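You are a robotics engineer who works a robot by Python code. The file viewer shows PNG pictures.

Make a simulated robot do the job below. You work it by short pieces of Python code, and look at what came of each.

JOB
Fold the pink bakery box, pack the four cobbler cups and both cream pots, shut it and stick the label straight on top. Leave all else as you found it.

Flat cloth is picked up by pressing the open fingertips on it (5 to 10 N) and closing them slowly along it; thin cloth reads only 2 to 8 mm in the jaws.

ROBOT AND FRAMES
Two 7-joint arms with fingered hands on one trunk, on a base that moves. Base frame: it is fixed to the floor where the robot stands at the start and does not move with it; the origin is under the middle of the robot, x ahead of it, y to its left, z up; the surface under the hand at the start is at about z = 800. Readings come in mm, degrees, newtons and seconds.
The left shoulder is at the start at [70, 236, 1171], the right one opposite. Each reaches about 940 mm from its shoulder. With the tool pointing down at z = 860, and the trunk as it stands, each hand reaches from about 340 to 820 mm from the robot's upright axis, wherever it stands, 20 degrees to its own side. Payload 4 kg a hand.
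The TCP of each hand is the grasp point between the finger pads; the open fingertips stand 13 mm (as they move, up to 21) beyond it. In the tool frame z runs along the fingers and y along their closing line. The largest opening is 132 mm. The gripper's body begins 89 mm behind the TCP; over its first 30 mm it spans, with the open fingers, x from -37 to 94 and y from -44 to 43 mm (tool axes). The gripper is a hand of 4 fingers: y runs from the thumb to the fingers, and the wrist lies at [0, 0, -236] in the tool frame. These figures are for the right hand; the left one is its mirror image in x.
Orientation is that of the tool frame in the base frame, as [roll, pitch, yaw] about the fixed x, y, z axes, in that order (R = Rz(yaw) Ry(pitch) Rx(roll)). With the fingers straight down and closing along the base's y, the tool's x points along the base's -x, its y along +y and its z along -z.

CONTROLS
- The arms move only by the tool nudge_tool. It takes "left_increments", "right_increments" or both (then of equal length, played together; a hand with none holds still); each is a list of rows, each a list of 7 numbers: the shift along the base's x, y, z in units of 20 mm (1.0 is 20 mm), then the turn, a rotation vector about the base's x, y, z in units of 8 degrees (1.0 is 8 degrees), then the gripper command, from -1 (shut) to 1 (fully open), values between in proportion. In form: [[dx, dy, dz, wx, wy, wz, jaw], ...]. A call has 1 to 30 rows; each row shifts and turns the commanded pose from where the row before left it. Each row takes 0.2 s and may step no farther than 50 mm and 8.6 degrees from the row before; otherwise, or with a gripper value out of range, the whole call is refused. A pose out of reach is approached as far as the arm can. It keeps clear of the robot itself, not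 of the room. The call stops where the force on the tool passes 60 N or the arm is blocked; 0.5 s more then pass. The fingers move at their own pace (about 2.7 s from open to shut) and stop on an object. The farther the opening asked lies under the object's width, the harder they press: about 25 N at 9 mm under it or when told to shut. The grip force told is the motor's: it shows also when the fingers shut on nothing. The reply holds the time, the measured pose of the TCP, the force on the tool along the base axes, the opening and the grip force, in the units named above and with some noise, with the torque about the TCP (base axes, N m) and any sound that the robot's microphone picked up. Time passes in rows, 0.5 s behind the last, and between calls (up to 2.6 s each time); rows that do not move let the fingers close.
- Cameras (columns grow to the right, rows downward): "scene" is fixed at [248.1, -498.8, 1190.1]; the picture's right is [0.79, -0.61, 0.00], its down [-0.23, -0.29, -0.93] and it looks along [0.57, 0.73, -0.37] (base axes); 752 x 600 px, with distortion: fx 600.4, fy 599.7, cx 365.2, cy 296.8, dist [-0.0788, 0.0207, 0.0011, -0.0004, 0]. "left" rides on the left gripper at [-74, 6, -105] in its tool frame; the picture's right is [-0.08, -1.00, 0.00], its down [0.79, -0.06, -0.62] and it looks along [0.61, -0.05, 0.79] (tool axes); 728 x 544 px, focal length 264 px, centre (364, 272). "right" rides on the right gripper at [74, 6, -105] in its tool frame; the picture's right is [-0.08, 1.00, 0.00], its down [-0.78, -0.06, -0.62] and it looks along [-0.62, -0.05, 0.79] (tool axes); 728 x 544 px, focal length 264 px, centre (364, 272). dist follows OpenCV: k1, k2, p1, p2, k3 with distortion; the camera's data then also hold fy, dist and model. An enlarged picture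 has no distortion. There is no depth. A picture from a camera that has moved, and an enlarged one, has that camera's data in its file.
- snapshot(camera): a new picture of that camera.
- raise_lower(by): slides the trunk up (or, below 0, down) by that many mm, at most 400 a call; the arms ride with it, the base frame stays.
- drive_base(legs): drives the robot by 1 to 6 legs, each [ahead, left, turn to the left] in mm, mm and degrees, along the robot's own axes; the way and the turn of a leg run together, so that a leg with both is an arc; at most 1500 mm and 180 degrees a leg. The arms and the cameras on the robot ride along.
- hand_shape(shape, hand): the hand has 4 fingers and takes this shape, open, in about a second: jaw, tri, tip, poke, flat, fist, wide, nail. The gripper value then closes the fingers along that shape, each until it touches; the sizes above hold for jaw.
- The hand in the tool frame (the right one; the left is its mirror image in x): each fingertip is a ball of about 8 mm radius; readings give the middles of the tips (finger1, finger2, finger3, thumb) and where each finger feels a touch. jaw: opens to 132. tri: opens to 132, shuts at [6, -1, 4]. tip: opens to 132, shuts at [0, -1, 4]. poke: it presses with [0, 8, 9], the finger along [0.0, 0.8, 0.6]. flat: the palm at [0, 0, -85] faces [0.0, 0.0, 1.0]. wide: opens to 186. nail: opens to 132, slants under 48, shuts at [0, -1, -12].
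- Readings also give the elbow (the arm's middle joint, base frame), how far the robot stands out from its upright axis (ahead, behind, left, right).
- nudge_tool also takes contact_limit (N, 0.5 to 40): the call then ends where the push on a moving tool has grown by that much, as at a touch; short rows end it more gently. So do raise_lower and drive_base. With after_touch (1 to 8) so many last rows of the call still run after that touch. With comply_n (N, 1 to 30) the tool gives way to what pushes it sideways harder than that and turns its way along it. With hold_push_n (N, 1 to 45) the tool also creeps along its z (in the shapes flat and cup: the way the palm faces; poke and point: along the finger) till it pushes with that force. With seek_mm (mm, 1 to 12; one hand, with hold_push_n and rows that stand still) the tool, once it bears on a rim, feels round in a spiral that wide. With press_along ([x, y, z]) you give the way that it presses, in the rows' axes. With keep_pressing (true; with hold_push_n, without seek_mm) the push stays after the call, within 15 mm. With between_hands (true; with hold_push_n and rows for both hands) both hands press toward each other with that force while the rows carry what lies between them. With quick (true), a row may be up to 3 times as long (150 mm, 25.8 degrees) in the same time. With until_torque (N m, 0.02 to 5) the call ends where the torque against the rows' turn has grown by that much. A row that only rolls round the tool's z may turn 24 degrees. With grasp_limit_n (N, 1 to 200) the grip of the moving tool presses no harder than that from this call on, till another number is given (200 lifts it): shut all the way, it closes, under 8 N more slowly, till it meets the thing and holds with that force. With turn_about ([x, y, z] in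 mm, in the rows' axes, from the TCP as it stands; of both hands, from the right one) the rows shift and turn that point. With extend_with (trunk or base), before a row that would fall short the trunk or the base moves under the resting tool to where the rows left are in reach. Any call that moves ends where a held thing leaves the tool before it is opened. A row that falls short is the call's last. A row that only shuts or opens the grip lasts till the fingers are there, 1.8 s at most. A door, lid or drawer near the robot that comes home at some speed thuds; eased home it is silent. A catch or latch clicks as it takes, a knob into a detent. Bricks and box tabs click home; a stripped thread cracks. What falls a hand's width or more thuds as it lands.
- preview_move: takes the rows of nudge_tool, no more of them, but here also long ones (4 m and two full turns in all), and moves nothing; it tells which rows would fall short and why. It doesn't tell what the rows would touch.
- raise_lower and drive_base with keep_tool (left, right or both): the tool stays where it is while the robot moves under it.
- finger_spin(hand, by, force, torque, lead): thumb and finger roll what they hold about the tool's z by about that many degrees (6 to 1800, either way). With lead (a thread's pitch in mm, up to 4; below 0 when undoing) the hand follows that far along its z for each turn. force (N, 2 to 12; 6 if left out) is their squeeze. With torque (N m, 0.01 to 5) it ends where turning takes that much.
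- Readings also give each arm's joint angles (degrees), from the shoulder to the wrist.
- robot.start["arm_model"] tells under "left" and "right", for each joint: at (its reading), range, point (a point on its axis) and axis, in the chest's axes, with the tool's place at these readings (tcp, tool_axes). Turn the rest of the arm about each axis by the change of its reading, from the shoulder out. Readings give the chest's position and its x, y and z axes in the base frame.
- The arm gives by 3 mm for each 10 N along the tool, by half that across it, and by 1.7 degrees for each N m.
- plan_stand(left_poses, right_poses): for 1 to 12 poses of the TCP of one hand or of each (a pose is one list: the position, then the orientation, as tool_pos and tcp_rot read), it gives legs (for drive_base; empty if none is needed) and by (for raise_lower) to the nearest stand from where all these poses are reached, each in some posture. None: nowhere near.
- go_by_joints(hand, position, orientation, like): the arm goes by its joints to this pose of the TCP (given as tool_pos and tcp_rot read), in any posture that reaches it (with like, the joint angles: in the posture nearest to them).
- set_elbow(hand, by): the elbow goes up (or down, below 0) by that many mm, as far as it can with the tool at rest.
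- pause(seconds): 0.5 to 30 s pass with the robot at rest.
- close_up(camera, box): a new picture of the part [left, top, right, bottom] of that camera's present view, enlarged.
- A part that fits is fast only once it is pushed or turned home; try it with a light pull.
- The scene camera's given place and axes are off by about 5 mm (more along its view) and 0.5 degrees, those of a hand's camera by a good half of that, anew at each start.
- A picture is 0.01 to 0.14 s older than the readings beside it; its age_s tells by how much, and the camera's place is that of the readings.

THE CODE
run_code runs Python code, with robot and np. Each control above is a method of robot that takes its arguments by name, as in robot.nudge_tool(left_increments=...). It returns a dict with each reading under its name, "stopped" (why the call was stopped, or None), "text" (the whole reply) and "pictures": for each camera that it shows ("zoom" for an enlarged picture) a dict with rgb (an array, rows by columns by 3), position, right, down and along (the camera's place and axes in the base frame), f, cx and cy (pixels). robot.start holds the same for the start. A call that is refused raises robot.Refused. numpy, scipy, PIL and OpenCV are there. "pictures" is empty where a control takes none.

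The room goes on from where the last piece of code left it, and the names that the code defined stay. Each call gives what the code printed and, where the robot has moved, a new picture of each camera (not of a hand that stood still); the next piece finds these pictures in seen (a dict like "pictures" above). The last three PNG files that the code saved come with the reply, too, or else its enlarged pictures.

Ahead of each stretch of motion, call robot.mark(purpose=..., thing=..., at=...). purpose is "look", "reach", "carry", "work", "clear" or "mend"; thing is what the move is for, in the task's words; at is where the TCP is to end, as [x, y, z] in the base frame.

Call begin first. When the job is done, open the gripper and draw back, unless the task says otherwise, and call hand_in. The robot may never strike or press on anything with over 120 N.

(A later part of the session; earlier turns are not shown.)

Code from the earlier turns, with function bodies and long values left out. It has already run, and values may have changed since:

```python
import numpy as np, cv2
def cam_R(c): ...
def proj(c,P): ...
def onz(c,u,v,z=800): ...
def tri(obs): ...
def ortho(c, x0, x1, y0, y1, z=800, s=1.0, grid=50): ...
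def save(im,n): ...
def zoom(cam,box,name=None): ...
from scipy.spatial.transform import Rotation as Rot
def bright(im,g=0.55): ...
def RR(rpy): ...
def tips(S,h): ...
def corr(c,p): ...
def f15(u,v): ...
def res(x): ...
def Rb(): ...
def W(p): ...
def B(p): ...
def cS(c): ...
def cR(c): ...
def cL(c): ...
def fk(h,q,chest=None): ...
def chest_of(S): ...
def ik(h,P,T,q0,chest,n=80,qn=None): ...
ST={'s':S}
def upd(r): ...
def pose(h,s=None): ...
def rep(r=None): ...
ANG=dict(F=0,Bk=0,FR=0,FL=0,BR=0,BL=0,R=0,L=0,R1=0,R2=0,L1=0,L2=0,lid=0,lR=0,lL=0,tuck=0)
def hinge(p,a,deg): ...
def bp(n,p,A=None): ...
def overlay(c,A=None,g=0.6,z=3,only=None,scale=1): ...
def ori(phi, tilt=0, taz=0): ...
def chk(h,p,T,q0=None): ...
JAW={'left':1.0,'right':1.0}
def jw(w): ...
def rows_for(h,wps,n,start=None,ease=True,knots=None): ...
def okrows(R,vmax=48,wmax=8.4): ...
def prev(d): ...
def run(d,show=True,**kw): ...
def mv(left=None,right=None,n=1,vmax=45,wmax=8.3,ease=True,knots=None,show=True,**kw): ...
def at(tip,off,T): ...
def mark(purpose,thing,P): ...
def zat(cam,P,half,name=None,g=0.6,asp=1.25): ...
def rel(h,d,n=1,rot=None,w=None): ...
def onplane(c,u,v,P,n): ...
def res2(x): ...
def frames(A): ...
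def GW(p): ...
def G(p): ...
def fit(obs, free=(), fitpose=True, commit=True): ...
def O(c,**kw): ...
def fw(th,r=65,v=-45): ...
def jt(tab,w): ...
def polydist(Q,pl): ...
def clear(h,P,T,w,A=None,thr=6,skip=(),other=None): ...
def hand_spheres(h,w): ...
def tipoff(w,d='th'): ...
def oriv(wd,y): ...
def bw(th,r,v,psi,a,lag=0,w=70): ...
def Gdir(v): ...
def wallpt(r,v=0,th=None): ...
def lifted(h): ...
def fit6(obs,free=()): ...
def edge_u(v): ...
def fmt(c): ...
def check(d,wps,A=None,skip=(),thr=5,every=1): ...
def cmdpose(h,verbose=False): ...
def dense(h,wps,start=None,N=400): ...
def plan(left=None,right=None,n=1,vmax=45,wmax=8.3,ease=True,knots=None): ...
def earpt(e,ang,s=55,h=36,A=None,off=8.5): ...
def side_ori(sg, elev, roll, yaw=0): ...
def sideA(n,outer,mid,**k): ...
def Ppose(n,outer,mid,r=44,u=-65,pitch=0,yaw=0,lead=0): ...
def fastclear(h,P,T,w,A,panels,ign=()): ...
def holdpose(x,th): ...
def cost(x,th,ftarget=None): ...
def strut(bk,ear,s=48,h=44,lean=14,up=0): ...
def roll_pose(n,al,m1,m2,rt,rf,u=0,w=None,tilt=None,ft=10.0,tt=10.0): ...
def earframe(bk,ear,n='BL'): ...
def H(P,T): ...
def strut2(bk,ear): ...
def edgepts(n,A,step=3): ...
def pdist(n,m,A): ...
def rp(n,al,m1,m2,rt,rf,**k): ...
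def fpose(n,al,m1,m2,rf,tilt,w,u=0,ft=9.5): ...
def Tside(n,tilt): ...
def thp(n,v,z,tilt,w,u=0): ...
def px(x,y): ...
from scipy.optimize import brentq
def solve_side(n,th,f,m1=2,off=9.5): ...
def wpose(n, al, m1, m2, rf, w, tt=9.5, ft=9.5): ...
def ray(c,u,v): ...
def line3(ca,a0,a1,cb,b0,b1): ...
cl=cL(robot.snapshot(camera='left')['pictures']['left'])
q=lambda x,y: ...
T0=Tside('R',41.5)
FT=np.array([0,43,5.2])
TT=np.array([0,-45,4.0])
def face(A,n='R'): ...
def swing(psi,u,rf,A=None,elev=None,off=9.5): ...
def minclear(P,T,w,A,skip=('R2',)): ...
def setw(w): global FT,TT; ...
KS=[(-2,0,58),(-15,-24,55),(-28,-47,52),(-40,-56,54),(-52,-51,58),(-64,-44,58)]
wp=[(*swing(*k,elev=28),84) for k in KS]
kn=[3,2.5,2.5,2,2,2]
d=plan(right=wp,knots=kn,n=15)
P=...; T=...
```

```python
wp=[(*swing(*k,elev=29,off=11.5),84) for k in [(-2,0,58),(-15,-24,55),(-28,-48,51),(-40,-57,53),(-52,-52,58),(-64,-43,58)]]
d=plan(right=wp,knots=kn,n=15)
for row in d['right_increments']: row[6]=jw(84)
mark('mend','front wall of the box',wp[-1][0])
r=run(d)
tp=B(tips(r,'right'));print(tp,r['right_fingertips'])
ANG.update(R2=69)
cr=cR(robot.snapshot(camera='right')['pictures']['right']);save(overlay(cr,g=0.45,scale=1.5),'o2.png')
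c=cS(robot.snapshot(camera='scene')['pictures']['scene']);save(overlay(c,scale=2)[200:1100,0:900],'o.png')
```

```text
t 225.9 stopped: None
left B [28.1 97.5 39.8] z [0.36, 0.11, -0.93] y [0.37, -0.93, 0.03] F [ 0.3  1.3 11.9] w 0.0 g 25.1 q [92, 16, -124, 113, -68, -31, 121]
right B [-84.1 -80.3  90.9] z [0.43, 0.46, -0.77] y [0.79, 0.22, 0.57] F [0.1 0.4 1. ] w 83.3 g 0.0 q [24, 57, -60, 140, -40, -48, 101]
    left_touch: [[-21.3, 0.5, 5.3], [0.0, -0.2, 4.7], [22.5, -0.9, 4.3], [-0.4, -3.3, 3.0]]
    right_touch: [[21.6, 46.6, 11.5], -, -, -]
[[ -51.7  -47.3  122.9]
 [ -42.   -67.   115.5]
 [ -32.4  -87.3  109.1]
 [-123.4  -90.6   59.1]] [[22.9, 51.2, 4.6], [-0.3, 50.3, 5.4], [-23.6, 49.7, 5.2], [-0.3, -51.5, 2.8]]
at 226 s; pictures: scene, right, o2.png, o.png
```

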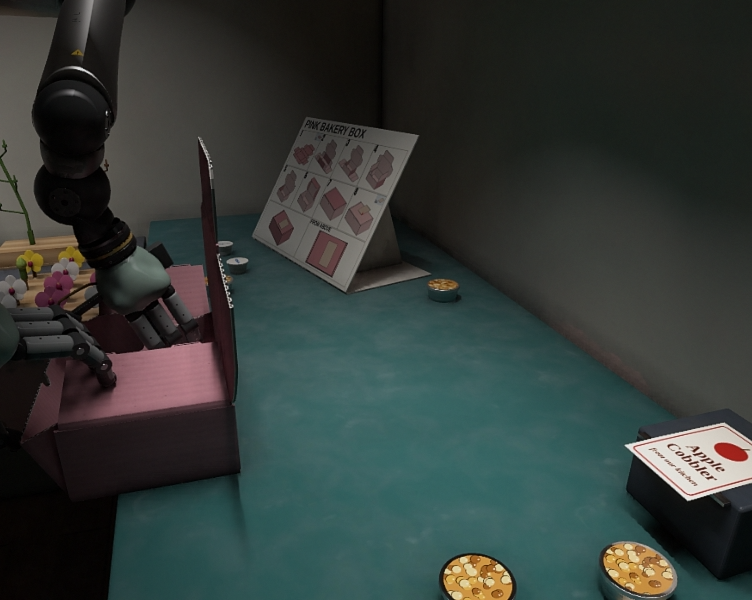

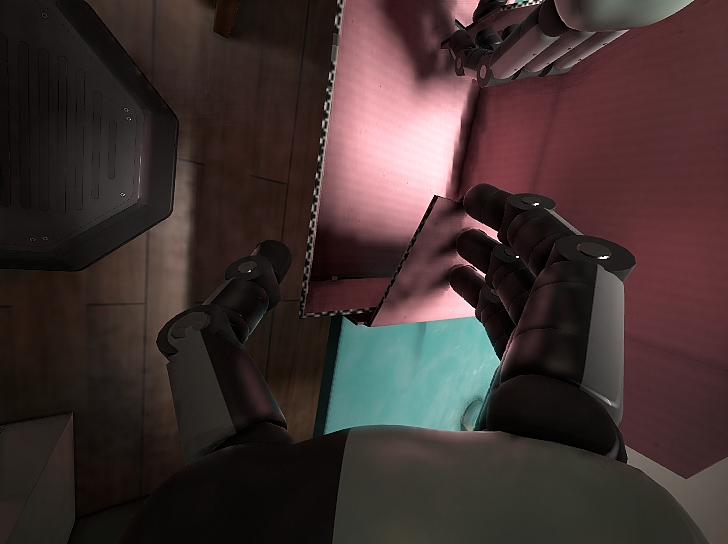

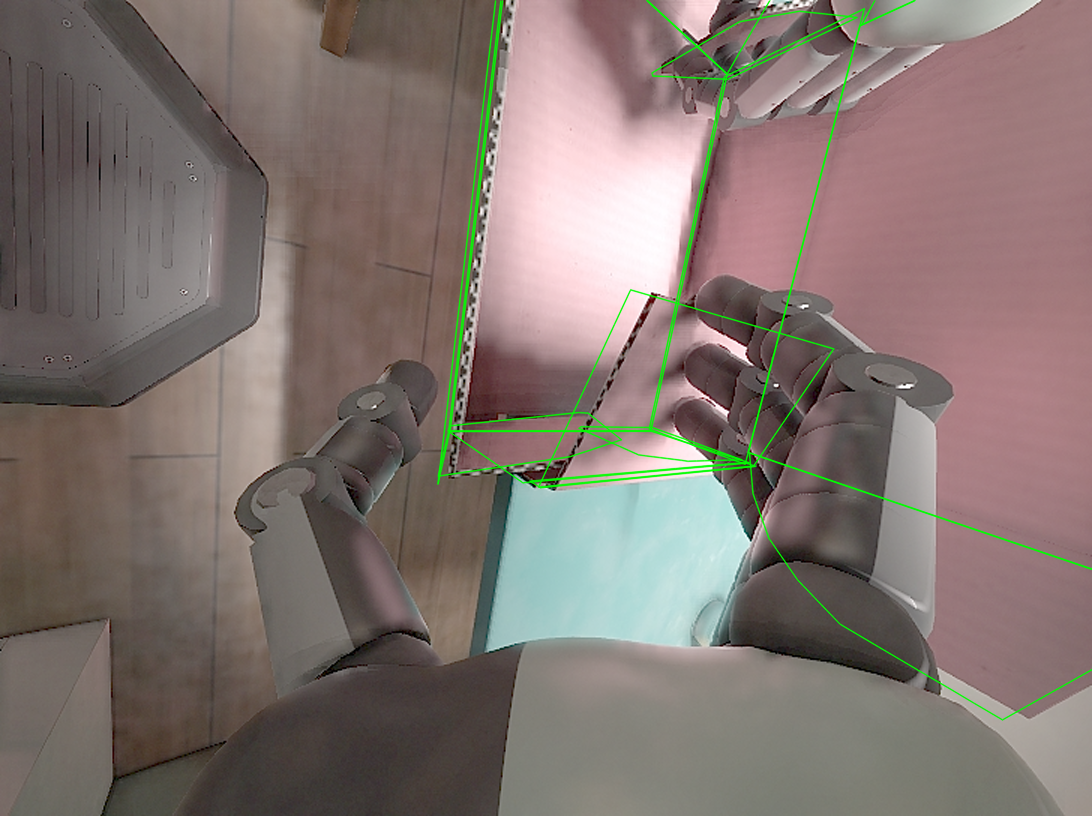

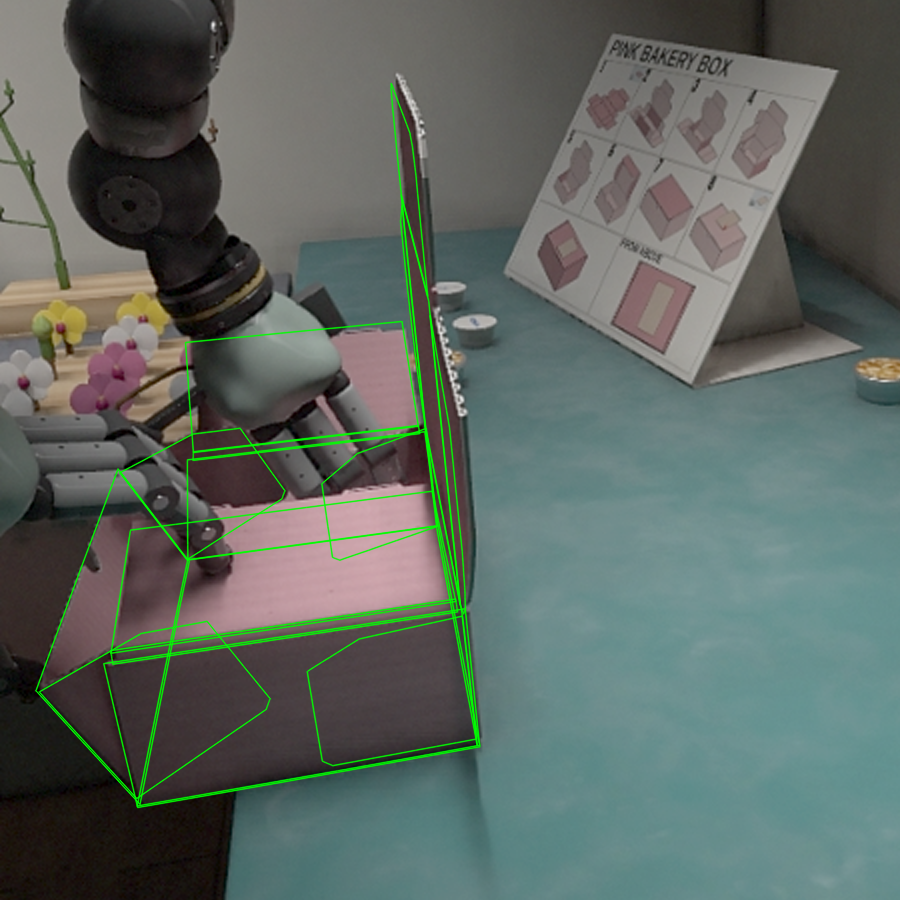

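```python
z=cR(zoom('right',[280,185,480,335]));save(bright(z['rgb'],0.45),'z1.png')
z2=zat('scene',W([-10,-110,60]),90,'z2.png',g=0.45)
```

```text
at 226 s; pictures: z1.png, z2.png
```

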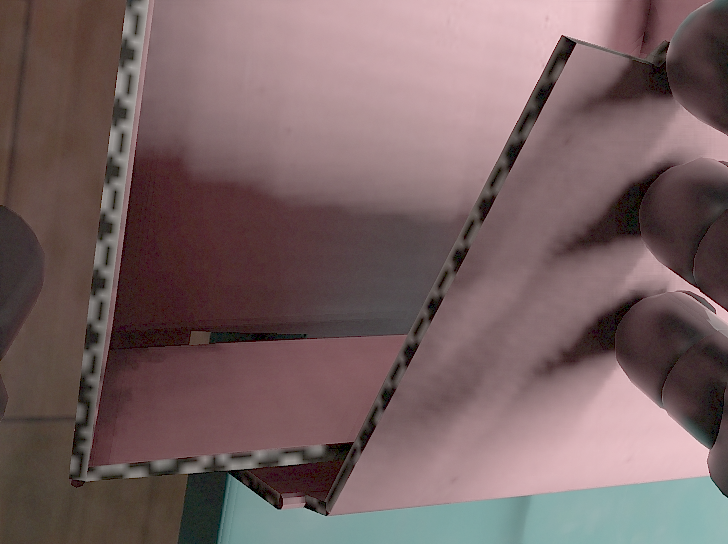

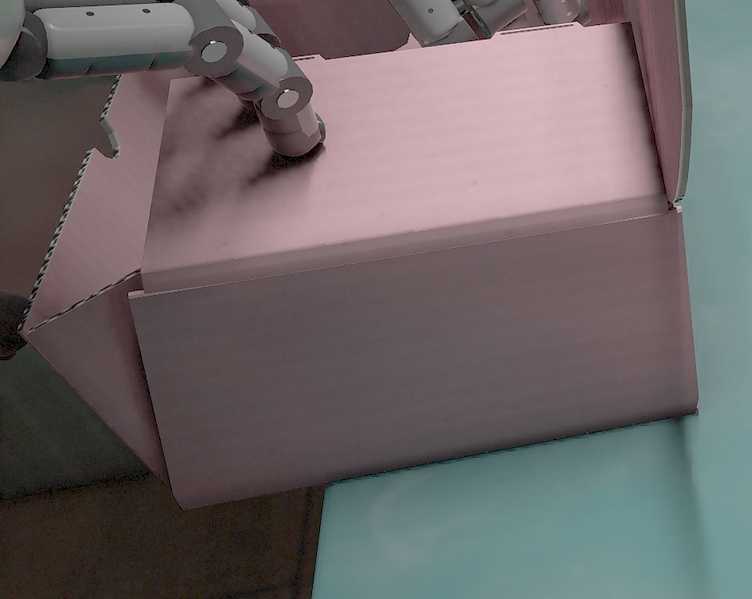

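```python
obs=[(z,'F',(-156.6,-120,0),71,482),(z,'R2',(-72.8,-282.6,0),577,41),(z,'R2',(-76.1,-207,0),328,515),(z,'R',(-80,-201,0),280,508),
(z2,'F',(-156.6,-120,1.5),20,332),(z2,'R',(-80,-201,0),129,298),(z2,'R',(80,-201,0),683,212),(z2,'R',(-80,-122.4,0),180,506),(z2,'R',(80,-122.4,0),698,409),(z2,'R2',(-72.8,-282.6,0),170,79),(z2,'R2',(72.8,-282.6,0),630,22)]
obsL=O(cl,s3b=q(721,200),s3a=q(851,62),s4a=q(611,319))
fit(obs+obsL,free=('R','R1','R2','F'),fitpose=True,commit=True)
ANG.update(FR=100)
print(B(tips(ST['s'],'right')))
save(overlay(z,g=0.45),'z1.png')
```

```text
centre(table frame) [-205.7  -23.3] yaw -19.5 {'R': 91.5, 'R1': 3.2, 'R2': 64.7, 'F': 68.6} res [2.1 3.1 2.6 2.9 2.8 0.4 1.6 3.  2.  0.  1.4 1.6 1.8 2.2]
[[ -53.8  -48.4  122.9]
 [ -44.3  -68.3  115.5]
 [ -34.9  -88.6  109.1]
 [-125.9  -91.1   59.1]]
at 226 s; pictures: z1.png
```

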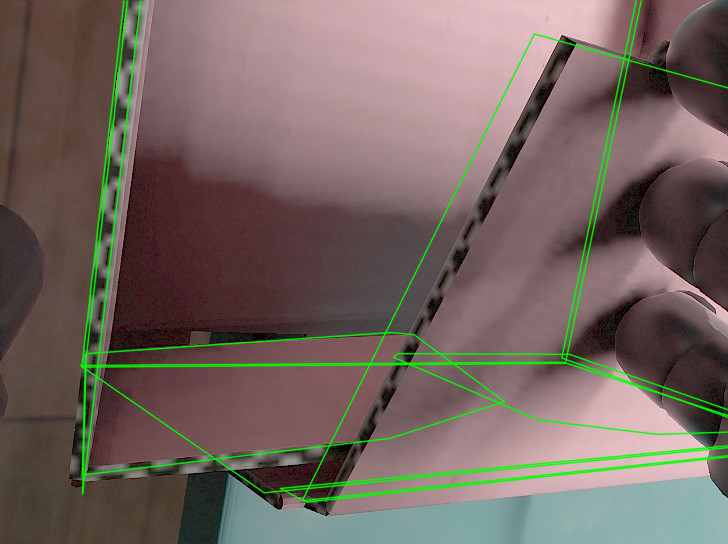

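```python
x,A6,R6=fit6(obs+obsL,free=('R','R1','R2','F'))
fit(obs[4:]+obsL,free=('R','R2','F'),fitpose=True,commit=False)
fit(obs[:4]+obsL,free=('R','R2','F'),fitpose=True,commit=False)
for P in [(183,509),(698,414)]: print(B(onz(z2,*P,800)))
```

```text
[-0.2  0.2 -0.6 -0.7  0.5 -0.1] {'R': np.float64(90.3), 'R1': np.float64(5.6), 'R2': np.float64(63.5), 'F': np.float64(67.0)} [2.9 2.2 1.5 2.2 1.2 1.4 1.5 1.8 1.5 1.  1.  0.9 1.5 2.7]
centre(table frame) [-205.9  -23.8] yaw -19.6 {'R': 91.1, 'R2': 65.4, 'F': 67.2} res [1.6 0.5 1.1 3.4 2.  0.9 0.7 1.1 1.3 1.9]
centre(table frame) [-204.3  -24. ] yaw -18.7 {'R': 93.0, 'R2': 61.6, 'F': 67.7} res [3.4 1.  0.9 0.3 0.6 0.9 2.2]
[ -80.1 -118.5    0. ]
[  78.5 -121.9    0. ]
at 226 s; pictures: none, as the robot has not moved
```

```python
def pose2(f,t,slope,n='R'):
    # f2 tip and thumb tip (box frame); the finger row lies in a plane that slopes up (inward) by `slope`
    sg=1 if n=='L' else -1;f=np.array(f,float);t=np.array(t,float);D=np.linalg.norm(f-t)
    w=brentq(lambda w:np.linalg.norm(tipoff(w,'f')-tipoff(w))-D,0,132)
    y=(f-t)/D;nrm=np.array([0,sg*np.sin(np.radians(slope)),np.cos(np.radians(slope))])
    zz=-(nrm-(nrm@y)*y);zz/=np.linalg.norm(zz);T=Rb()@np.c_[np.cross(y,zz),y,zz]
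    return W((f+t)/2)-T@(tipoff(w,'f')+tipoff(w))/2,T,w
def thF(F,h,v): return bp('F',[-80-h,v,-8.3],dict(ANG,F=F))
for F,h,v,f,sl in [(69,60,-91,(-44,-69,115),19),(78,54,-90,(-43,-70,111),15),(86,47,-90,(-38,-74,99),4)]:
    p=pose2(f,thF(F,h,v),sl);A=dict(ANG,F=F,FR=92,R2=180-sl-94)
    print(F,thF(F,h,v),B(p[0]),'w %.0f'%p[2],(Rb().T@p[1][:,2]).round(2),fmt(clear('right',*p,A,thr=8,other=('left',*pose('left'),0))))
wp=[pose2((-44,-69,115),thF(69,60,-91),19),pose2((-43,-70,111),thF(78,54,-90),15),pose2((-38,-74,99),thF(86,47,-90),4)]
d=plan(right=wp,n=10,knots=[1,1,1]);prev(d)
```

```text
69 [-111.1  -91.    54.3] [-79.  -82.3  88.6] w 75 [ 0.5  0.5 -0.7] {'F': [(0.1, 'thtip'), (2.3, 'thdist'), (6.2, 'thmid')], 'R2': [(0.3, 'f3tip'), (0.5, 'f2tip'), (0.8, 'f1tip')]}
78 [-101.3  -90.    52.7] [-73.9 -82.1  85.7] w 67 [ 0.5  0.5 -0.7] {'F': [(0.2, 'thtip'), (3.4, 'thdist')], 'R2': [(0.7, 'f3tip'), (0.9, 'f2tip'), (1.1, 'f1tip')]}
86 [-93.6 -90.   48.2] [-67.9 -83.   77.7] w 59 [ 0.6  0.3 -0.8] {'F': [(0.3, 'thtip'), (4.5, 'thdist')], 'R2': [(-0.9, 'f3tip'), (-0.7, 'f2tip'), (-0.4, 'f1tip')]}
10 rows: every row is in reach
right fingertips at the last pose, as now bent (base frame): [[367.0, 77.0, 909.0], [367.0, 54.0, 907.0], [366.0, 31.0, 905.0], [289.0, 58.0, 841.0]]
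at 226 s; pictures: scene
```

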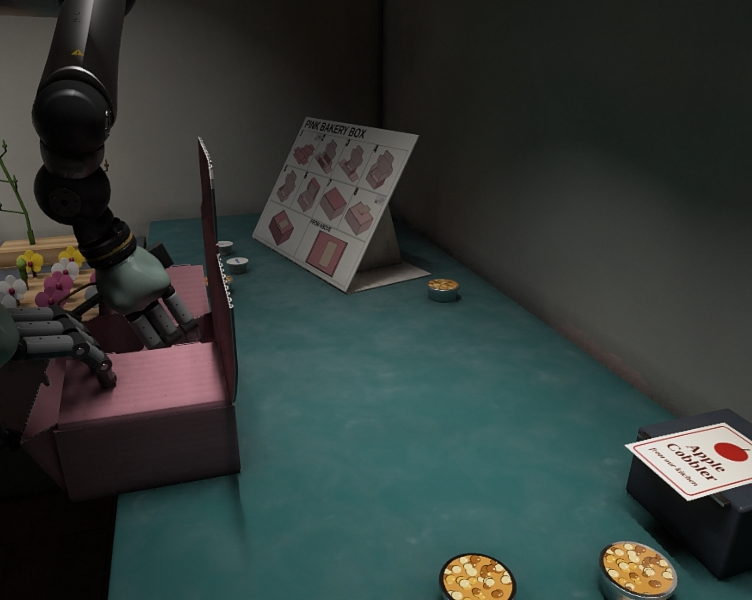

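```python
def quant(d,h,step=4):
    R=d[h+'_increments'];cur=JAW[h];fin=R[-1][6]
    for r_ in R:
        j=r_[6]
        if abs(j-fin)*66<3.2 and abs(fin-cur)*66>=3.2: cur=fin
        elif abs(j-cur)*66>=step and abs(j-fin)*66>=3.2: cur=j
        r_[6]=float(cur)
    return d
d=quant(plan(right=wp[:2],n=7,knots=[1,1]),'right');print([round((x[6]+1)*66) for x in d['right_increments']])
mark('work','front wall of the box',wp[2][0])
r=run(d)
tp=B(tips(r,'right'));print(tp,r['right_fingertips'])
ANG.update(F=78,R2=69)
cr=cR(robot.snapshot(camera='right')['pictures']['right']);save(overlay(cr,g=0.45,scale=1.5),'o2.png')
```

```text
[84, 79, 79, 73, 67, 67, 67]
t 227.8 stopped: None
left B [27.3 95.4 39.8] z [0.36, 0.11, -0.93] y [0.36, -0.93, 0.03] F [ 0.9  1.7 11.6] w 0.0 g 25.3 q [92, 16, -124, 113, -68, -31, 121]
right B [-73.7 -83.4  85.2] z [0.52, 0.5, -0.69] y [0.69, 0.24, 0.69] F [-0.9  0.   1.4] w 62.5 g 3.6 q [13, 60, -60, 138, -16, -44, 73]
    left_touch: [[-21.0, 0.0, 5.0], [-0.1, -0.3, 4.4], [23.1, 0.3, 3.9], [-0.1, -3.0, 3.0]]
    right_touch: [[23.1, 36.9, 10.3], [0.6, 36.1, 10.6], [-23.5, 36.5, 11.4], [-3.9, -33.0, 7.2]]
[[-53.7 -51.3 115.4]
 [-43.6 -71.3 108.7]
 [-32.  -90.2 104.1]
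 [-99.  -90.2  56.5]] [[23.2, 42.2, 5.5], [0.0, 39.7, 5.4], [-22.7, 40.0, 5.2], [0.9, -38.7, 3.4]]
at 228 s; pictures: scene, right, o2.png
```

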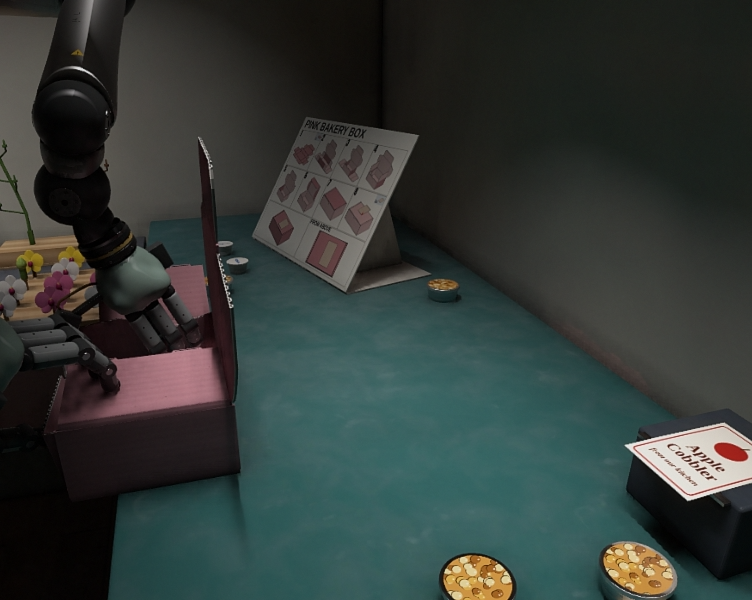

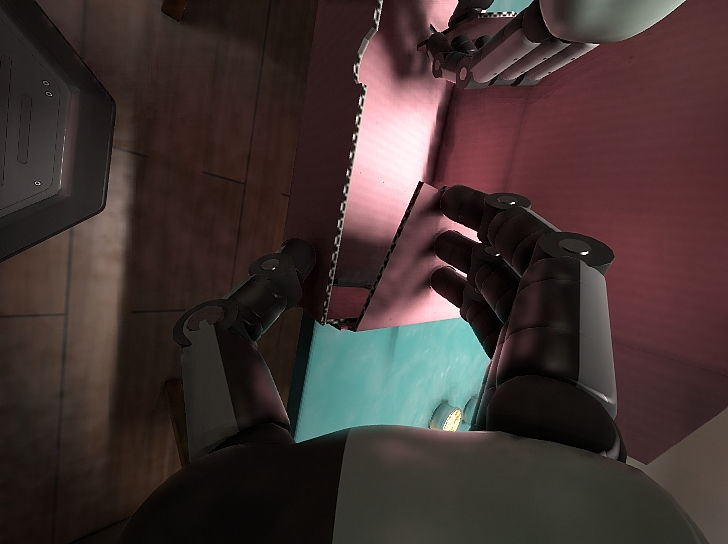

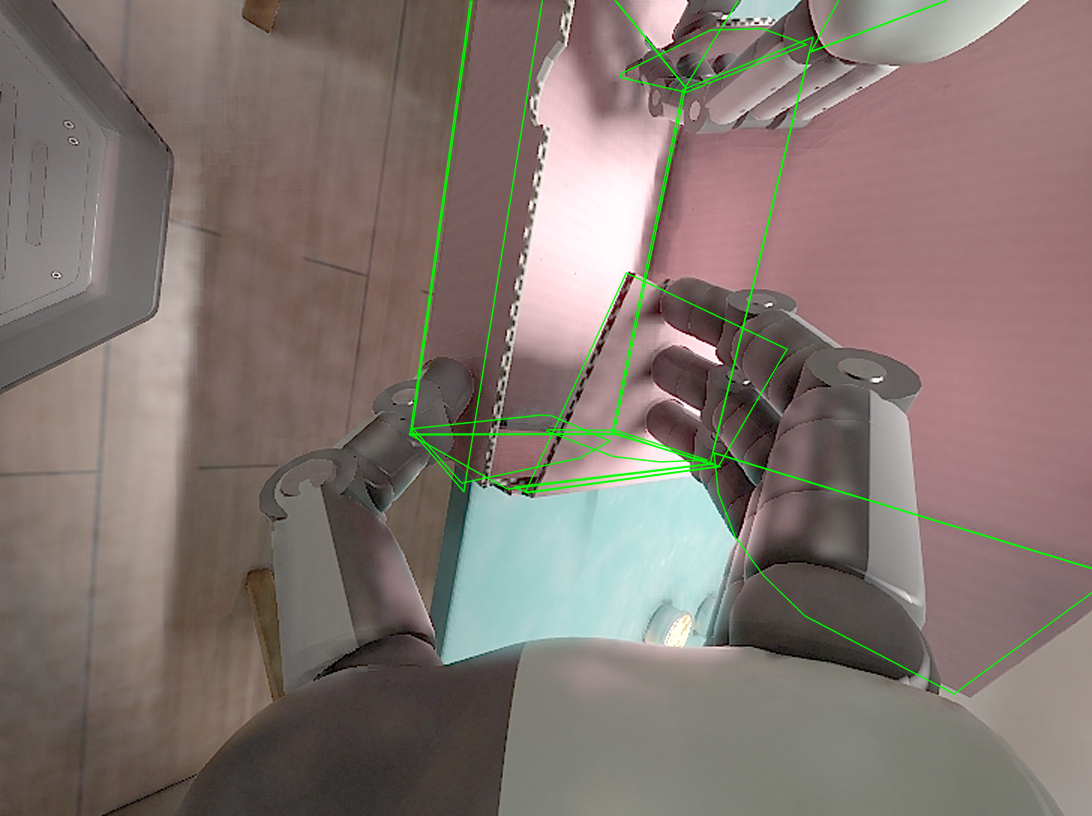

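```python
wp=[pose2((-43,-73,96),thF(84.5,52,-91),2),pose2((-42,-87,82),thF(86,46,-95),-10)]
for p,A in zip(wp,[dict(ANG,F=85,FR=90,R=89,R1=3,R2=88),dict(ANG,F=86,FR=90,R=76,R1=22,R2=95)]):
    print(B(p[0]),'w %.0f'%p[2],(Rb().T@p[1][:,2]).round(2),fmt(clear('right',*p,A,thr=8,other=('left',*pose('left'),0))),clear('right',*p,A,thr=80,other=('left',*pose('left'),0)).get('hand',[None])[0])
wp=[(P,T,w+3) for P,T,w in wp]
d=quant(plan(right=wp,n=9,knots=[1,1.2]),'right');print([round((x[6]+1)*66) for x in d['right_increments']]);prev(d)
```

```text
[-71.  -82.8  78.6] w 52 [ 0.6  0.2 -0.8] {'F': [(0.8, 'thtip'), (4.8, 'thdist')], 'R2': [(-1.7, 'f3tip'), (-1.0, 'f2tip'), (-0.2, 'f1tip')]} (59.9, np.str_('f1dist'))
[-69.5 -90.3  68.9] w 45 [ 0.6 -0.1 -0.8] {'F': [(0.3, 'thtip'), (4.7, 'thdist')], 'FR': [(3.9, 'f3tip')], 'R2': [(-1.8, 'f3tip'), (-0.6, 'f2tip'), (0.6, 'f1tip')]} (23.0, np.str_('cam'))
[67, 61, 57, 57, 57, 48, 48, 48, 48]
9 rows: every row is in reach
right fingertips at the last pose, as now bent (base frame): [[364.0, 64.0, 884.0], [356.0, 43.0, 887.0], [349.0, 21.0, 891.0], [292.0, 56.0, 846.0]]
at 228 s; pictures: scene
```

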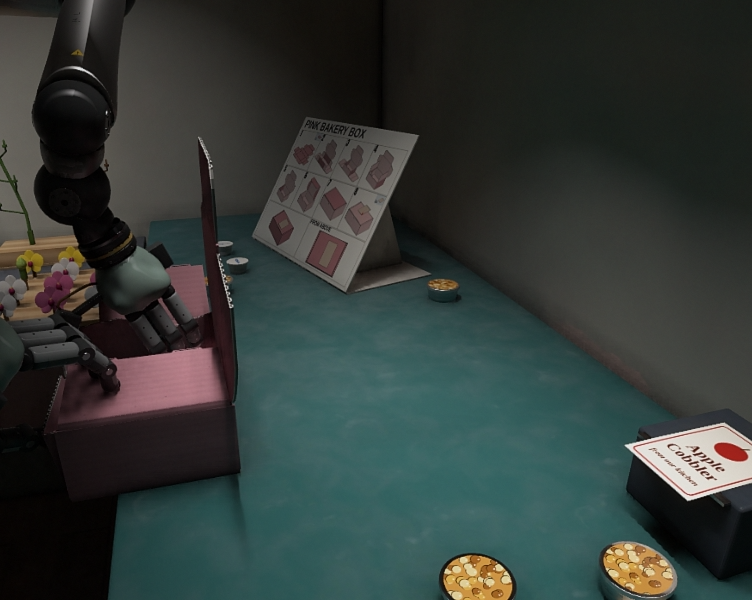

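```python
wp=[pose2((-43,-73,96),thF(84.5,52,-91),3),pose2((-42,-87,82.5),thF(86,46,-95),-7)]
wp=[(P,T,w+3) for P,T,w in wp]
d=quant(plan(right=wp,n=10,knots=[1,1.2]),'right')
mark('work','right inner wall of the box',wp[-1][0])
r=run(d)
tp=B(tips(r,'right'));print(tp,r['right_fingertips'])
ANG.update(F=86,FR=90,R=76,R1=22,R2=95)
cr=cR(robot.snapshot(camera='right')['pictures']['right']);save(overlay(cr,g=0.45,scale=1.5),'o2.png')
z=zat('right',W([-78,-110,72]),45,'z1.png',g=0.45)
z2=zat('scene',W([-10,-120,55]),90,'z2.png',g=0.45)
```

```text
t 230.6 stopped: None
left B [26.3 96.1 39.1] z [0.36, 0.11, -0.93] y [0.36, -0.93, 0.03] F [ 0.1  1.  10.8] w 0.0 g 24.9 q [92, 16, -124, 113, -68, -31, 121]
right B [-68.6 -86.9  72.1] z [0.57, -0.06, -0.82] y [0.82, 0.12, 0.56] F [-1.8  2.7  5.2] w 49.6 g 4.9 q [7, 28, -50, 134, -44, -99, 90]
    left_touch: [[-20.4, -0.5, 4.4], [0.1, 0.7, 5.6], [23.1, 0.0, 4.6], [0.1, -2.8, 3.1]]
    right_touch: [-, [-4.0, 34.1, 14.1], [-26.6, 37.4, 13.9], [-1.7, -24.7, 7.1]]
[[ -38.9  -59.9   84.8]
 [ -37.6  -83.    87.2]
 [ -34.1 -105.5   90.7]
 [ -91.9  -90.5   51.9]] [[23.4, 34.6, 5.1], [0.1, 34.3, 5.2], [-22.8, 36.5, 5.6], [0.3, -30.9, 3.4]]
at 231 s; pictures: scene, right, o2.png, z1.png, z2.png
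```

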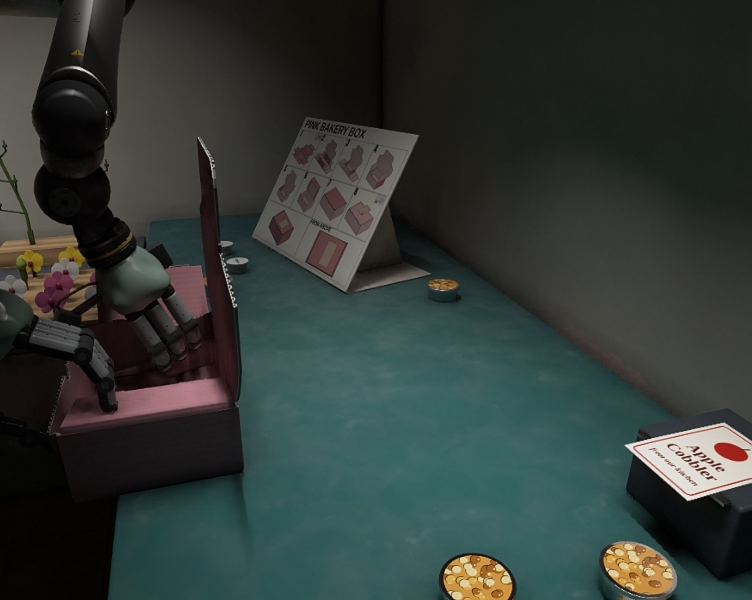

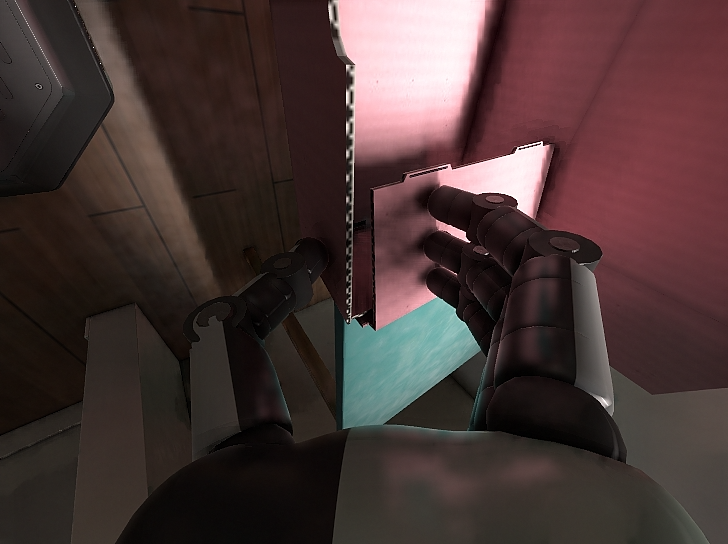

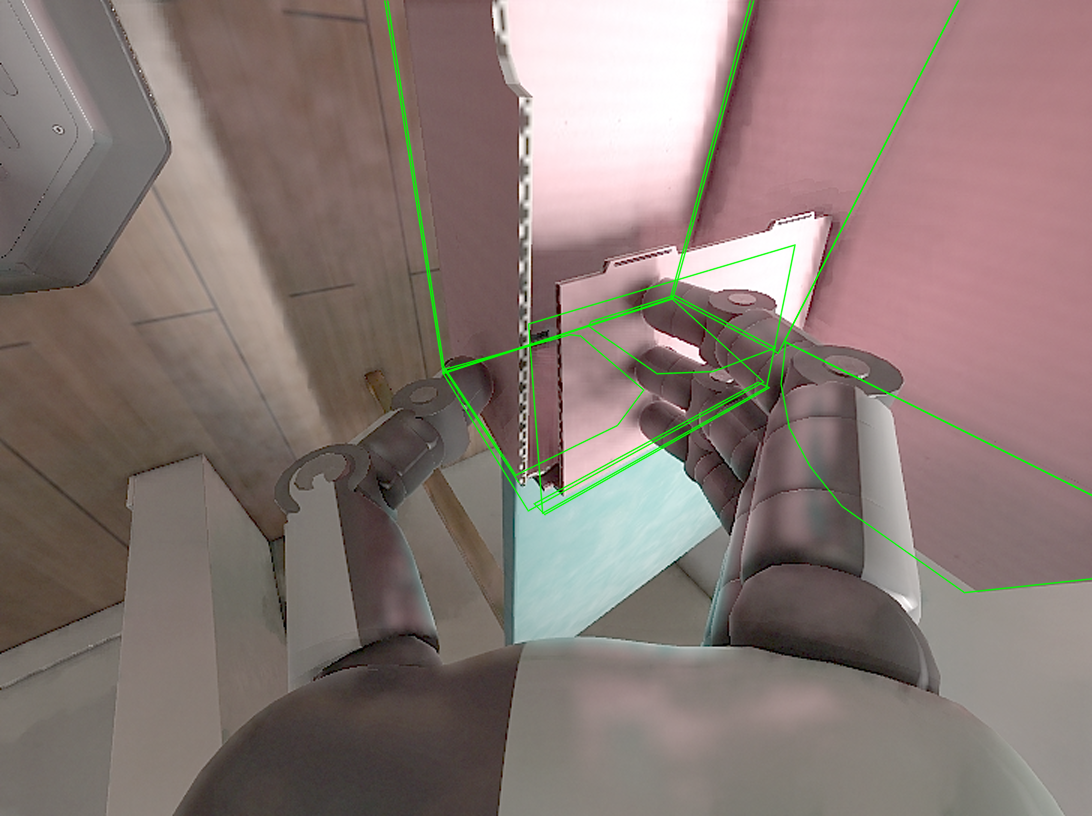

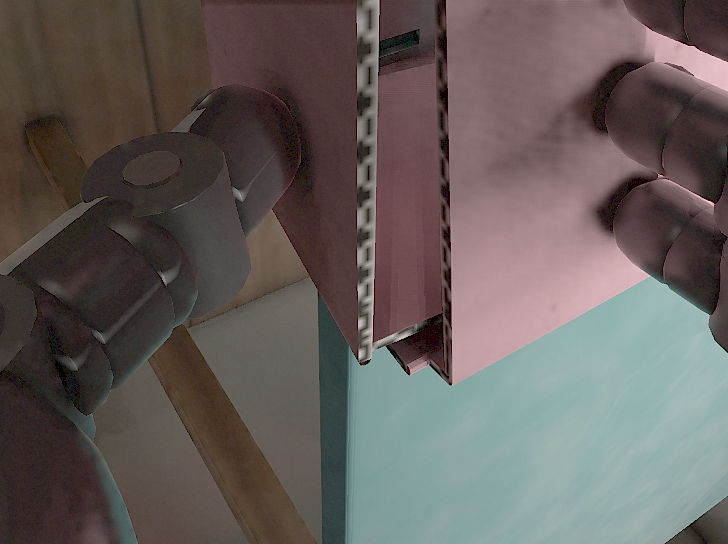

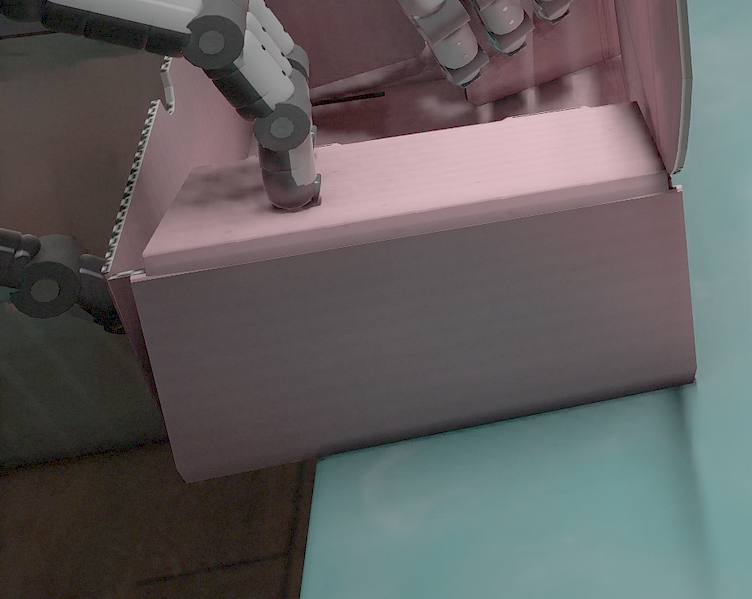

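```python
cl=cL(robot.snapshot(camera='left')['pictures']['left'])
ANG.update(R=89,R1=5,R2=95)
obs=[(z,'F',(-156.6,-120,0),360,363),(cr,'R2',(-72.8,-282.6,0),374,189),(cr,'R2',(72.8,-282.6,0),555,143),(z,'R2',(-76.1,-207,0),452,384),(z,'R',(-80,-201,0),408,373),
(z2,'F',(-156.6,-120,0),103,273),(z2,'R',(-80,-201,0),132,283),(z2,'R',(80,-201,0),682,192),(z2,'R',(-80,-122.4,0),182,478),(z2,'R',(80,-122.4,0),695,375),(z2,'R2',(-76.1,-207,0),143,257),(z2,'R2',(-72.8,-282.6,0),192,167),(z2,'R2',(72.8,-282.6,0),636,101)]
fit(obs,free=('R','R1','R2','F'),fitpose=True,commit=False)
save(overlay(cl,g=0.45,scale=1.5),'o3.png')
print(robot.start['arm_model']['right'])
```

```text
centre(table frame) [-203.5  -20.1] yaw -19.3 {'R': 84.7, 'R1': -0.0, 'R2': 105.8, 'F': 84.6} res [3.8 1.9 0.6 2.3 2.4 0.6 0.1 0.8 0.8 1.4 0.8 0.7 1.1]
{'at': [116.22, 31.82, -106.93, 99.76, -83.72, 21.19, 65.83], 'range': [[-66.0, 170.0], [-23.0, 147.0], [-147.0, 147.0], [2.0, 144.0], [-84.0, 84.0], [-115.0, 115.0], [-172.0, 172.0]], 'point': [[65.9, -162.8, 0.4], [65.9, -236.0, 0.4], [145.2, -291.0, 39.8], [348.5, -393.7, 130.5], [499.5, -156.2, 114.2], [525.8, -167.9, 41.1], [526.1, -167.9, -13.9]], 'axis': [[0.0, -1.0, -0.0005], [0.445, 0.0004, -0.8955], [0.7609, -0.5275, 0.3779], [-0.2882, 0.247, 0.9252], [0.8484, -0.3821, 0.3663], [0.4098, 0.9122, 0.0024], [0.0057, 0.0001, -1.0]], 'slides': [False, False, False, False, False, False, False], 'tcp': [527.2, -167.8, -195.2], 'tool_axes': [[-1.0, 0.0003, -0.0057], [0.0003, 1.0, 0.0001], [0.0057, 0.0001, -1.0]]}
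at 231 s; pictures: o3.png
```

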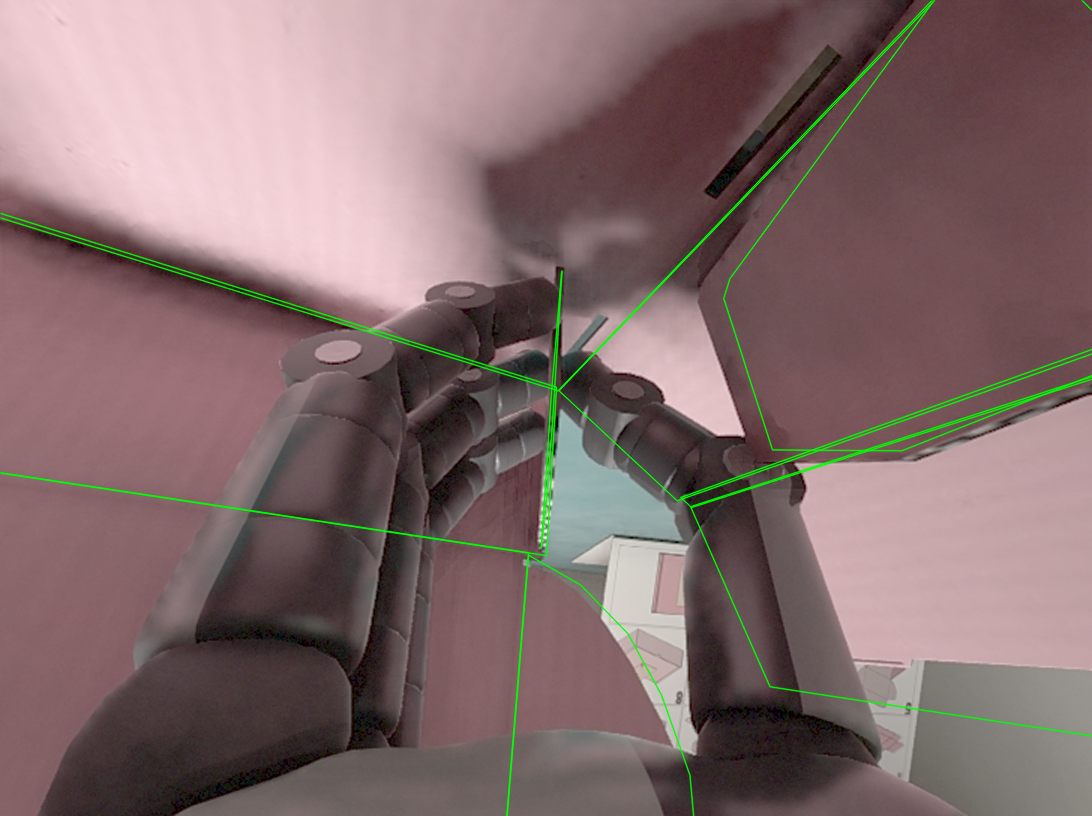

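```python
q=lambda x,y:((x+.5)/1.5-.5,(y+.5)/1.5-.5)
obsL=O(cl,s3b=q(716,197),s3a=q(840,56),s4a=q(608,320))
fit(obs+obsL,free=('R','R1','R2','F'),fitpose=True,commit=True)
print(B(tips(ST['s'],'right')),B(cmdpose('right',True)[0]))
def f3pose(f3,t,slope):
    f=np.array(f3,float)+[0,23,0]
    for _ in range(6):
        P,T,w=pose2(f,t,slope);f+=np.array(f3)-B(P+T@(tipoff(w,'f')+[-23,0,0]))
    return P,T,w
def facept(al,m1,m2,u,rf,off=8.3,n='R'):
    sg=1 if n=='L' else -1
    return bp(n+'2',[u,sg*(206.5+rf),-off],dict(ANG,**{n:al,n+'1':m1,n+'2':m2}))
wp=[]
for (al,m1,m2,u,rf),t,sl in [((87,0,122,-35,28),thF(86,47,-96),-3),((87,2,145,-34,33),thF(86,46,-100),0)]:
    f3=facept(al,m1,m2,u,rf);p=f3pose(f3,t,sl);A=dict(ANG,R=al,R1=m1,R2=m2,F=86);wp.append(p)
    print(f3,B(p[0]),'w %.0f'%p[2],(Rb().T@p[1][:,2]).round(2),fmt(clear('right',*p,A,thr=8,other=('left',*pose('left'),0))),clear('right',*p,A,thr=80,other=('left',*pose('left'),0)).get('hand',[None])[0])
wp=[(P,T,w+1) for P,T,w in wp]
d=quant(plan(right=wp,n=8,knots=[1,1]),'right');print([round((x[6]+1)*66) for x in d['right_increments']]);prev(d)
```

```text
centre(table frame) [-203.7  -24.8] yaw -19.0 {'R': 88.1, 'R1': -2.4, 'R2': 105.1, 'F': 85.9} res [1.2 2.2 0.8 2.1 2.1 2.9 0.2 1.4 3.7 3.7 0.9 0.4 1.2 1.5 1.9 1.9]
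right cmd-meas [-0.5 -2.9 -1.8] rot extra [-0.   0.1 -0.1] rot model [ 0.2  0.1 -0.2]
[[ -41.4  -57.9   84.8]
 [ -40.3  -81.    87.2]
 [ -37.  -103.5   90.7]
 [ -94.7  -88.    51.9]] [-71.8 -87.6  70.3]
[-35.  -97.2  81.5] [-69.9 -86.2  69. ] w 45 [ 0.5  0.1 -0.8] {'F': [(0.3, 'thtip'), (4.3, 'thdist')], 'R2': [(0.0, 'f3tip'), (4.8, 'f3dist')]} (59.6, np.str_('cam'))
[-34.  -98.8  65.4] [-69.  -89.1  61.2] w 40 [ 0.3  0.1 -0.9] {'F': [(0.1, 'thtip'), (3.5, 'thdist')], 'R2': [(0.0, 'f3tip'), (3.5, 'f3dist')]} (55.0, np.str_('cam'))
[48, 48, 48, 48, 48, 41, 41, 41]
8 rows: every row is in reach
right fingertips at the last pose, as now bent (base frame): [[356.0, 74.0, 867.0], [357.0, 51.0, 867.0], [362.0, 28.0, 868.0], [296.0, 45.0, 848.0]]
at 231 s; pictures: scene
```

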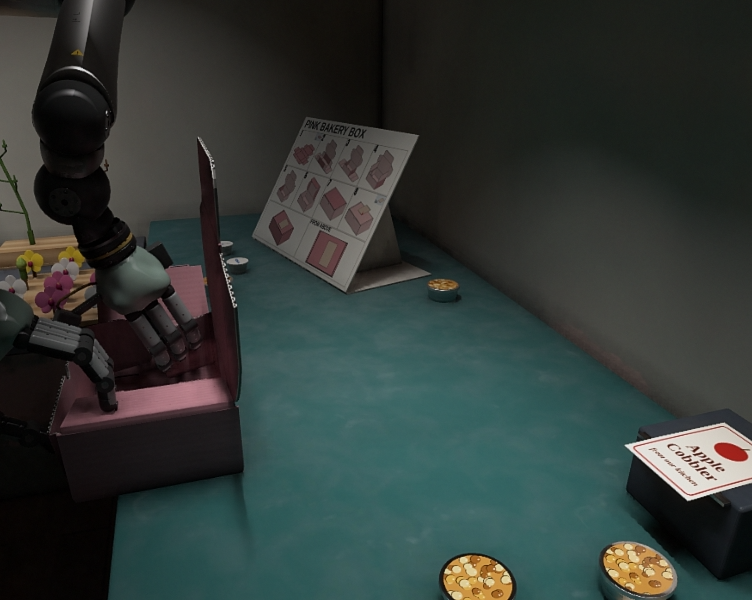

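```python
mark('work','right inner wall of the box',wp[-1][0])
r=run(d)
tp=B(tips(r,'right'));print(tp,r['right_fingertips'],r['right_torque'])
ANG.update(F=86,FR=90,R=87,R1=2,R2=143)
cr=cR(robot.snapshot(camera='right')['pictures']['right']);save(overlay(cr,g=0.45,scale=1.5),'o2.png')
z=zat('right',W([-70,-105,62]),45,'z1.png',g=0.45)
z2=zat('scene',W([-10,-120,55]),90,'z2.png',g=0.45)
```

```text
t 232.5 stopped: None
left B [25.3 97.6 39.2] z [0.36, 0.1, -0.93] y [0.35, -0.94, 0.03] F [ 0.3  1.7 11.7] w 0.0 g 24.8 q [92, 16, -124, 113, -68, -31, 121]
right B [-69.9 -84.9  62.6] z [0.3, 0.13, -0.94] y [0.86, 0.39, 0.33] F [-0.9  1.6  3. ] w 43.6 g 4.7 q [-17, -8, -12, 132, -32, -99, 11]
    left_touch: [[-21.3, 0.0, 3.9], [0.2, 0.0, 4.8], [22.8, -0.9, 3.6], [-0.2, -3.0, 3.6]]
    right_touch: [-, -, [-28.0, 34.1, 13.1], [-2.5, -20.0, 4.6]]
[[-50.8 -51.2  68.4]
 [-43.6 -73.5  67.5]
 [-29.6 -91.2  69.2]
 [-93.  -94.9  50.2]] [[23.0, 31.3, 4.7], [-0.3, 28.6, 4.8], [-22.2, 34.4, 5.1], [0.3, -27.9, 3.4]] [-0.06, -0.11, 0.08]
at 233 s; pictures: scene, right, o2.png, z1.png, z2.png
```

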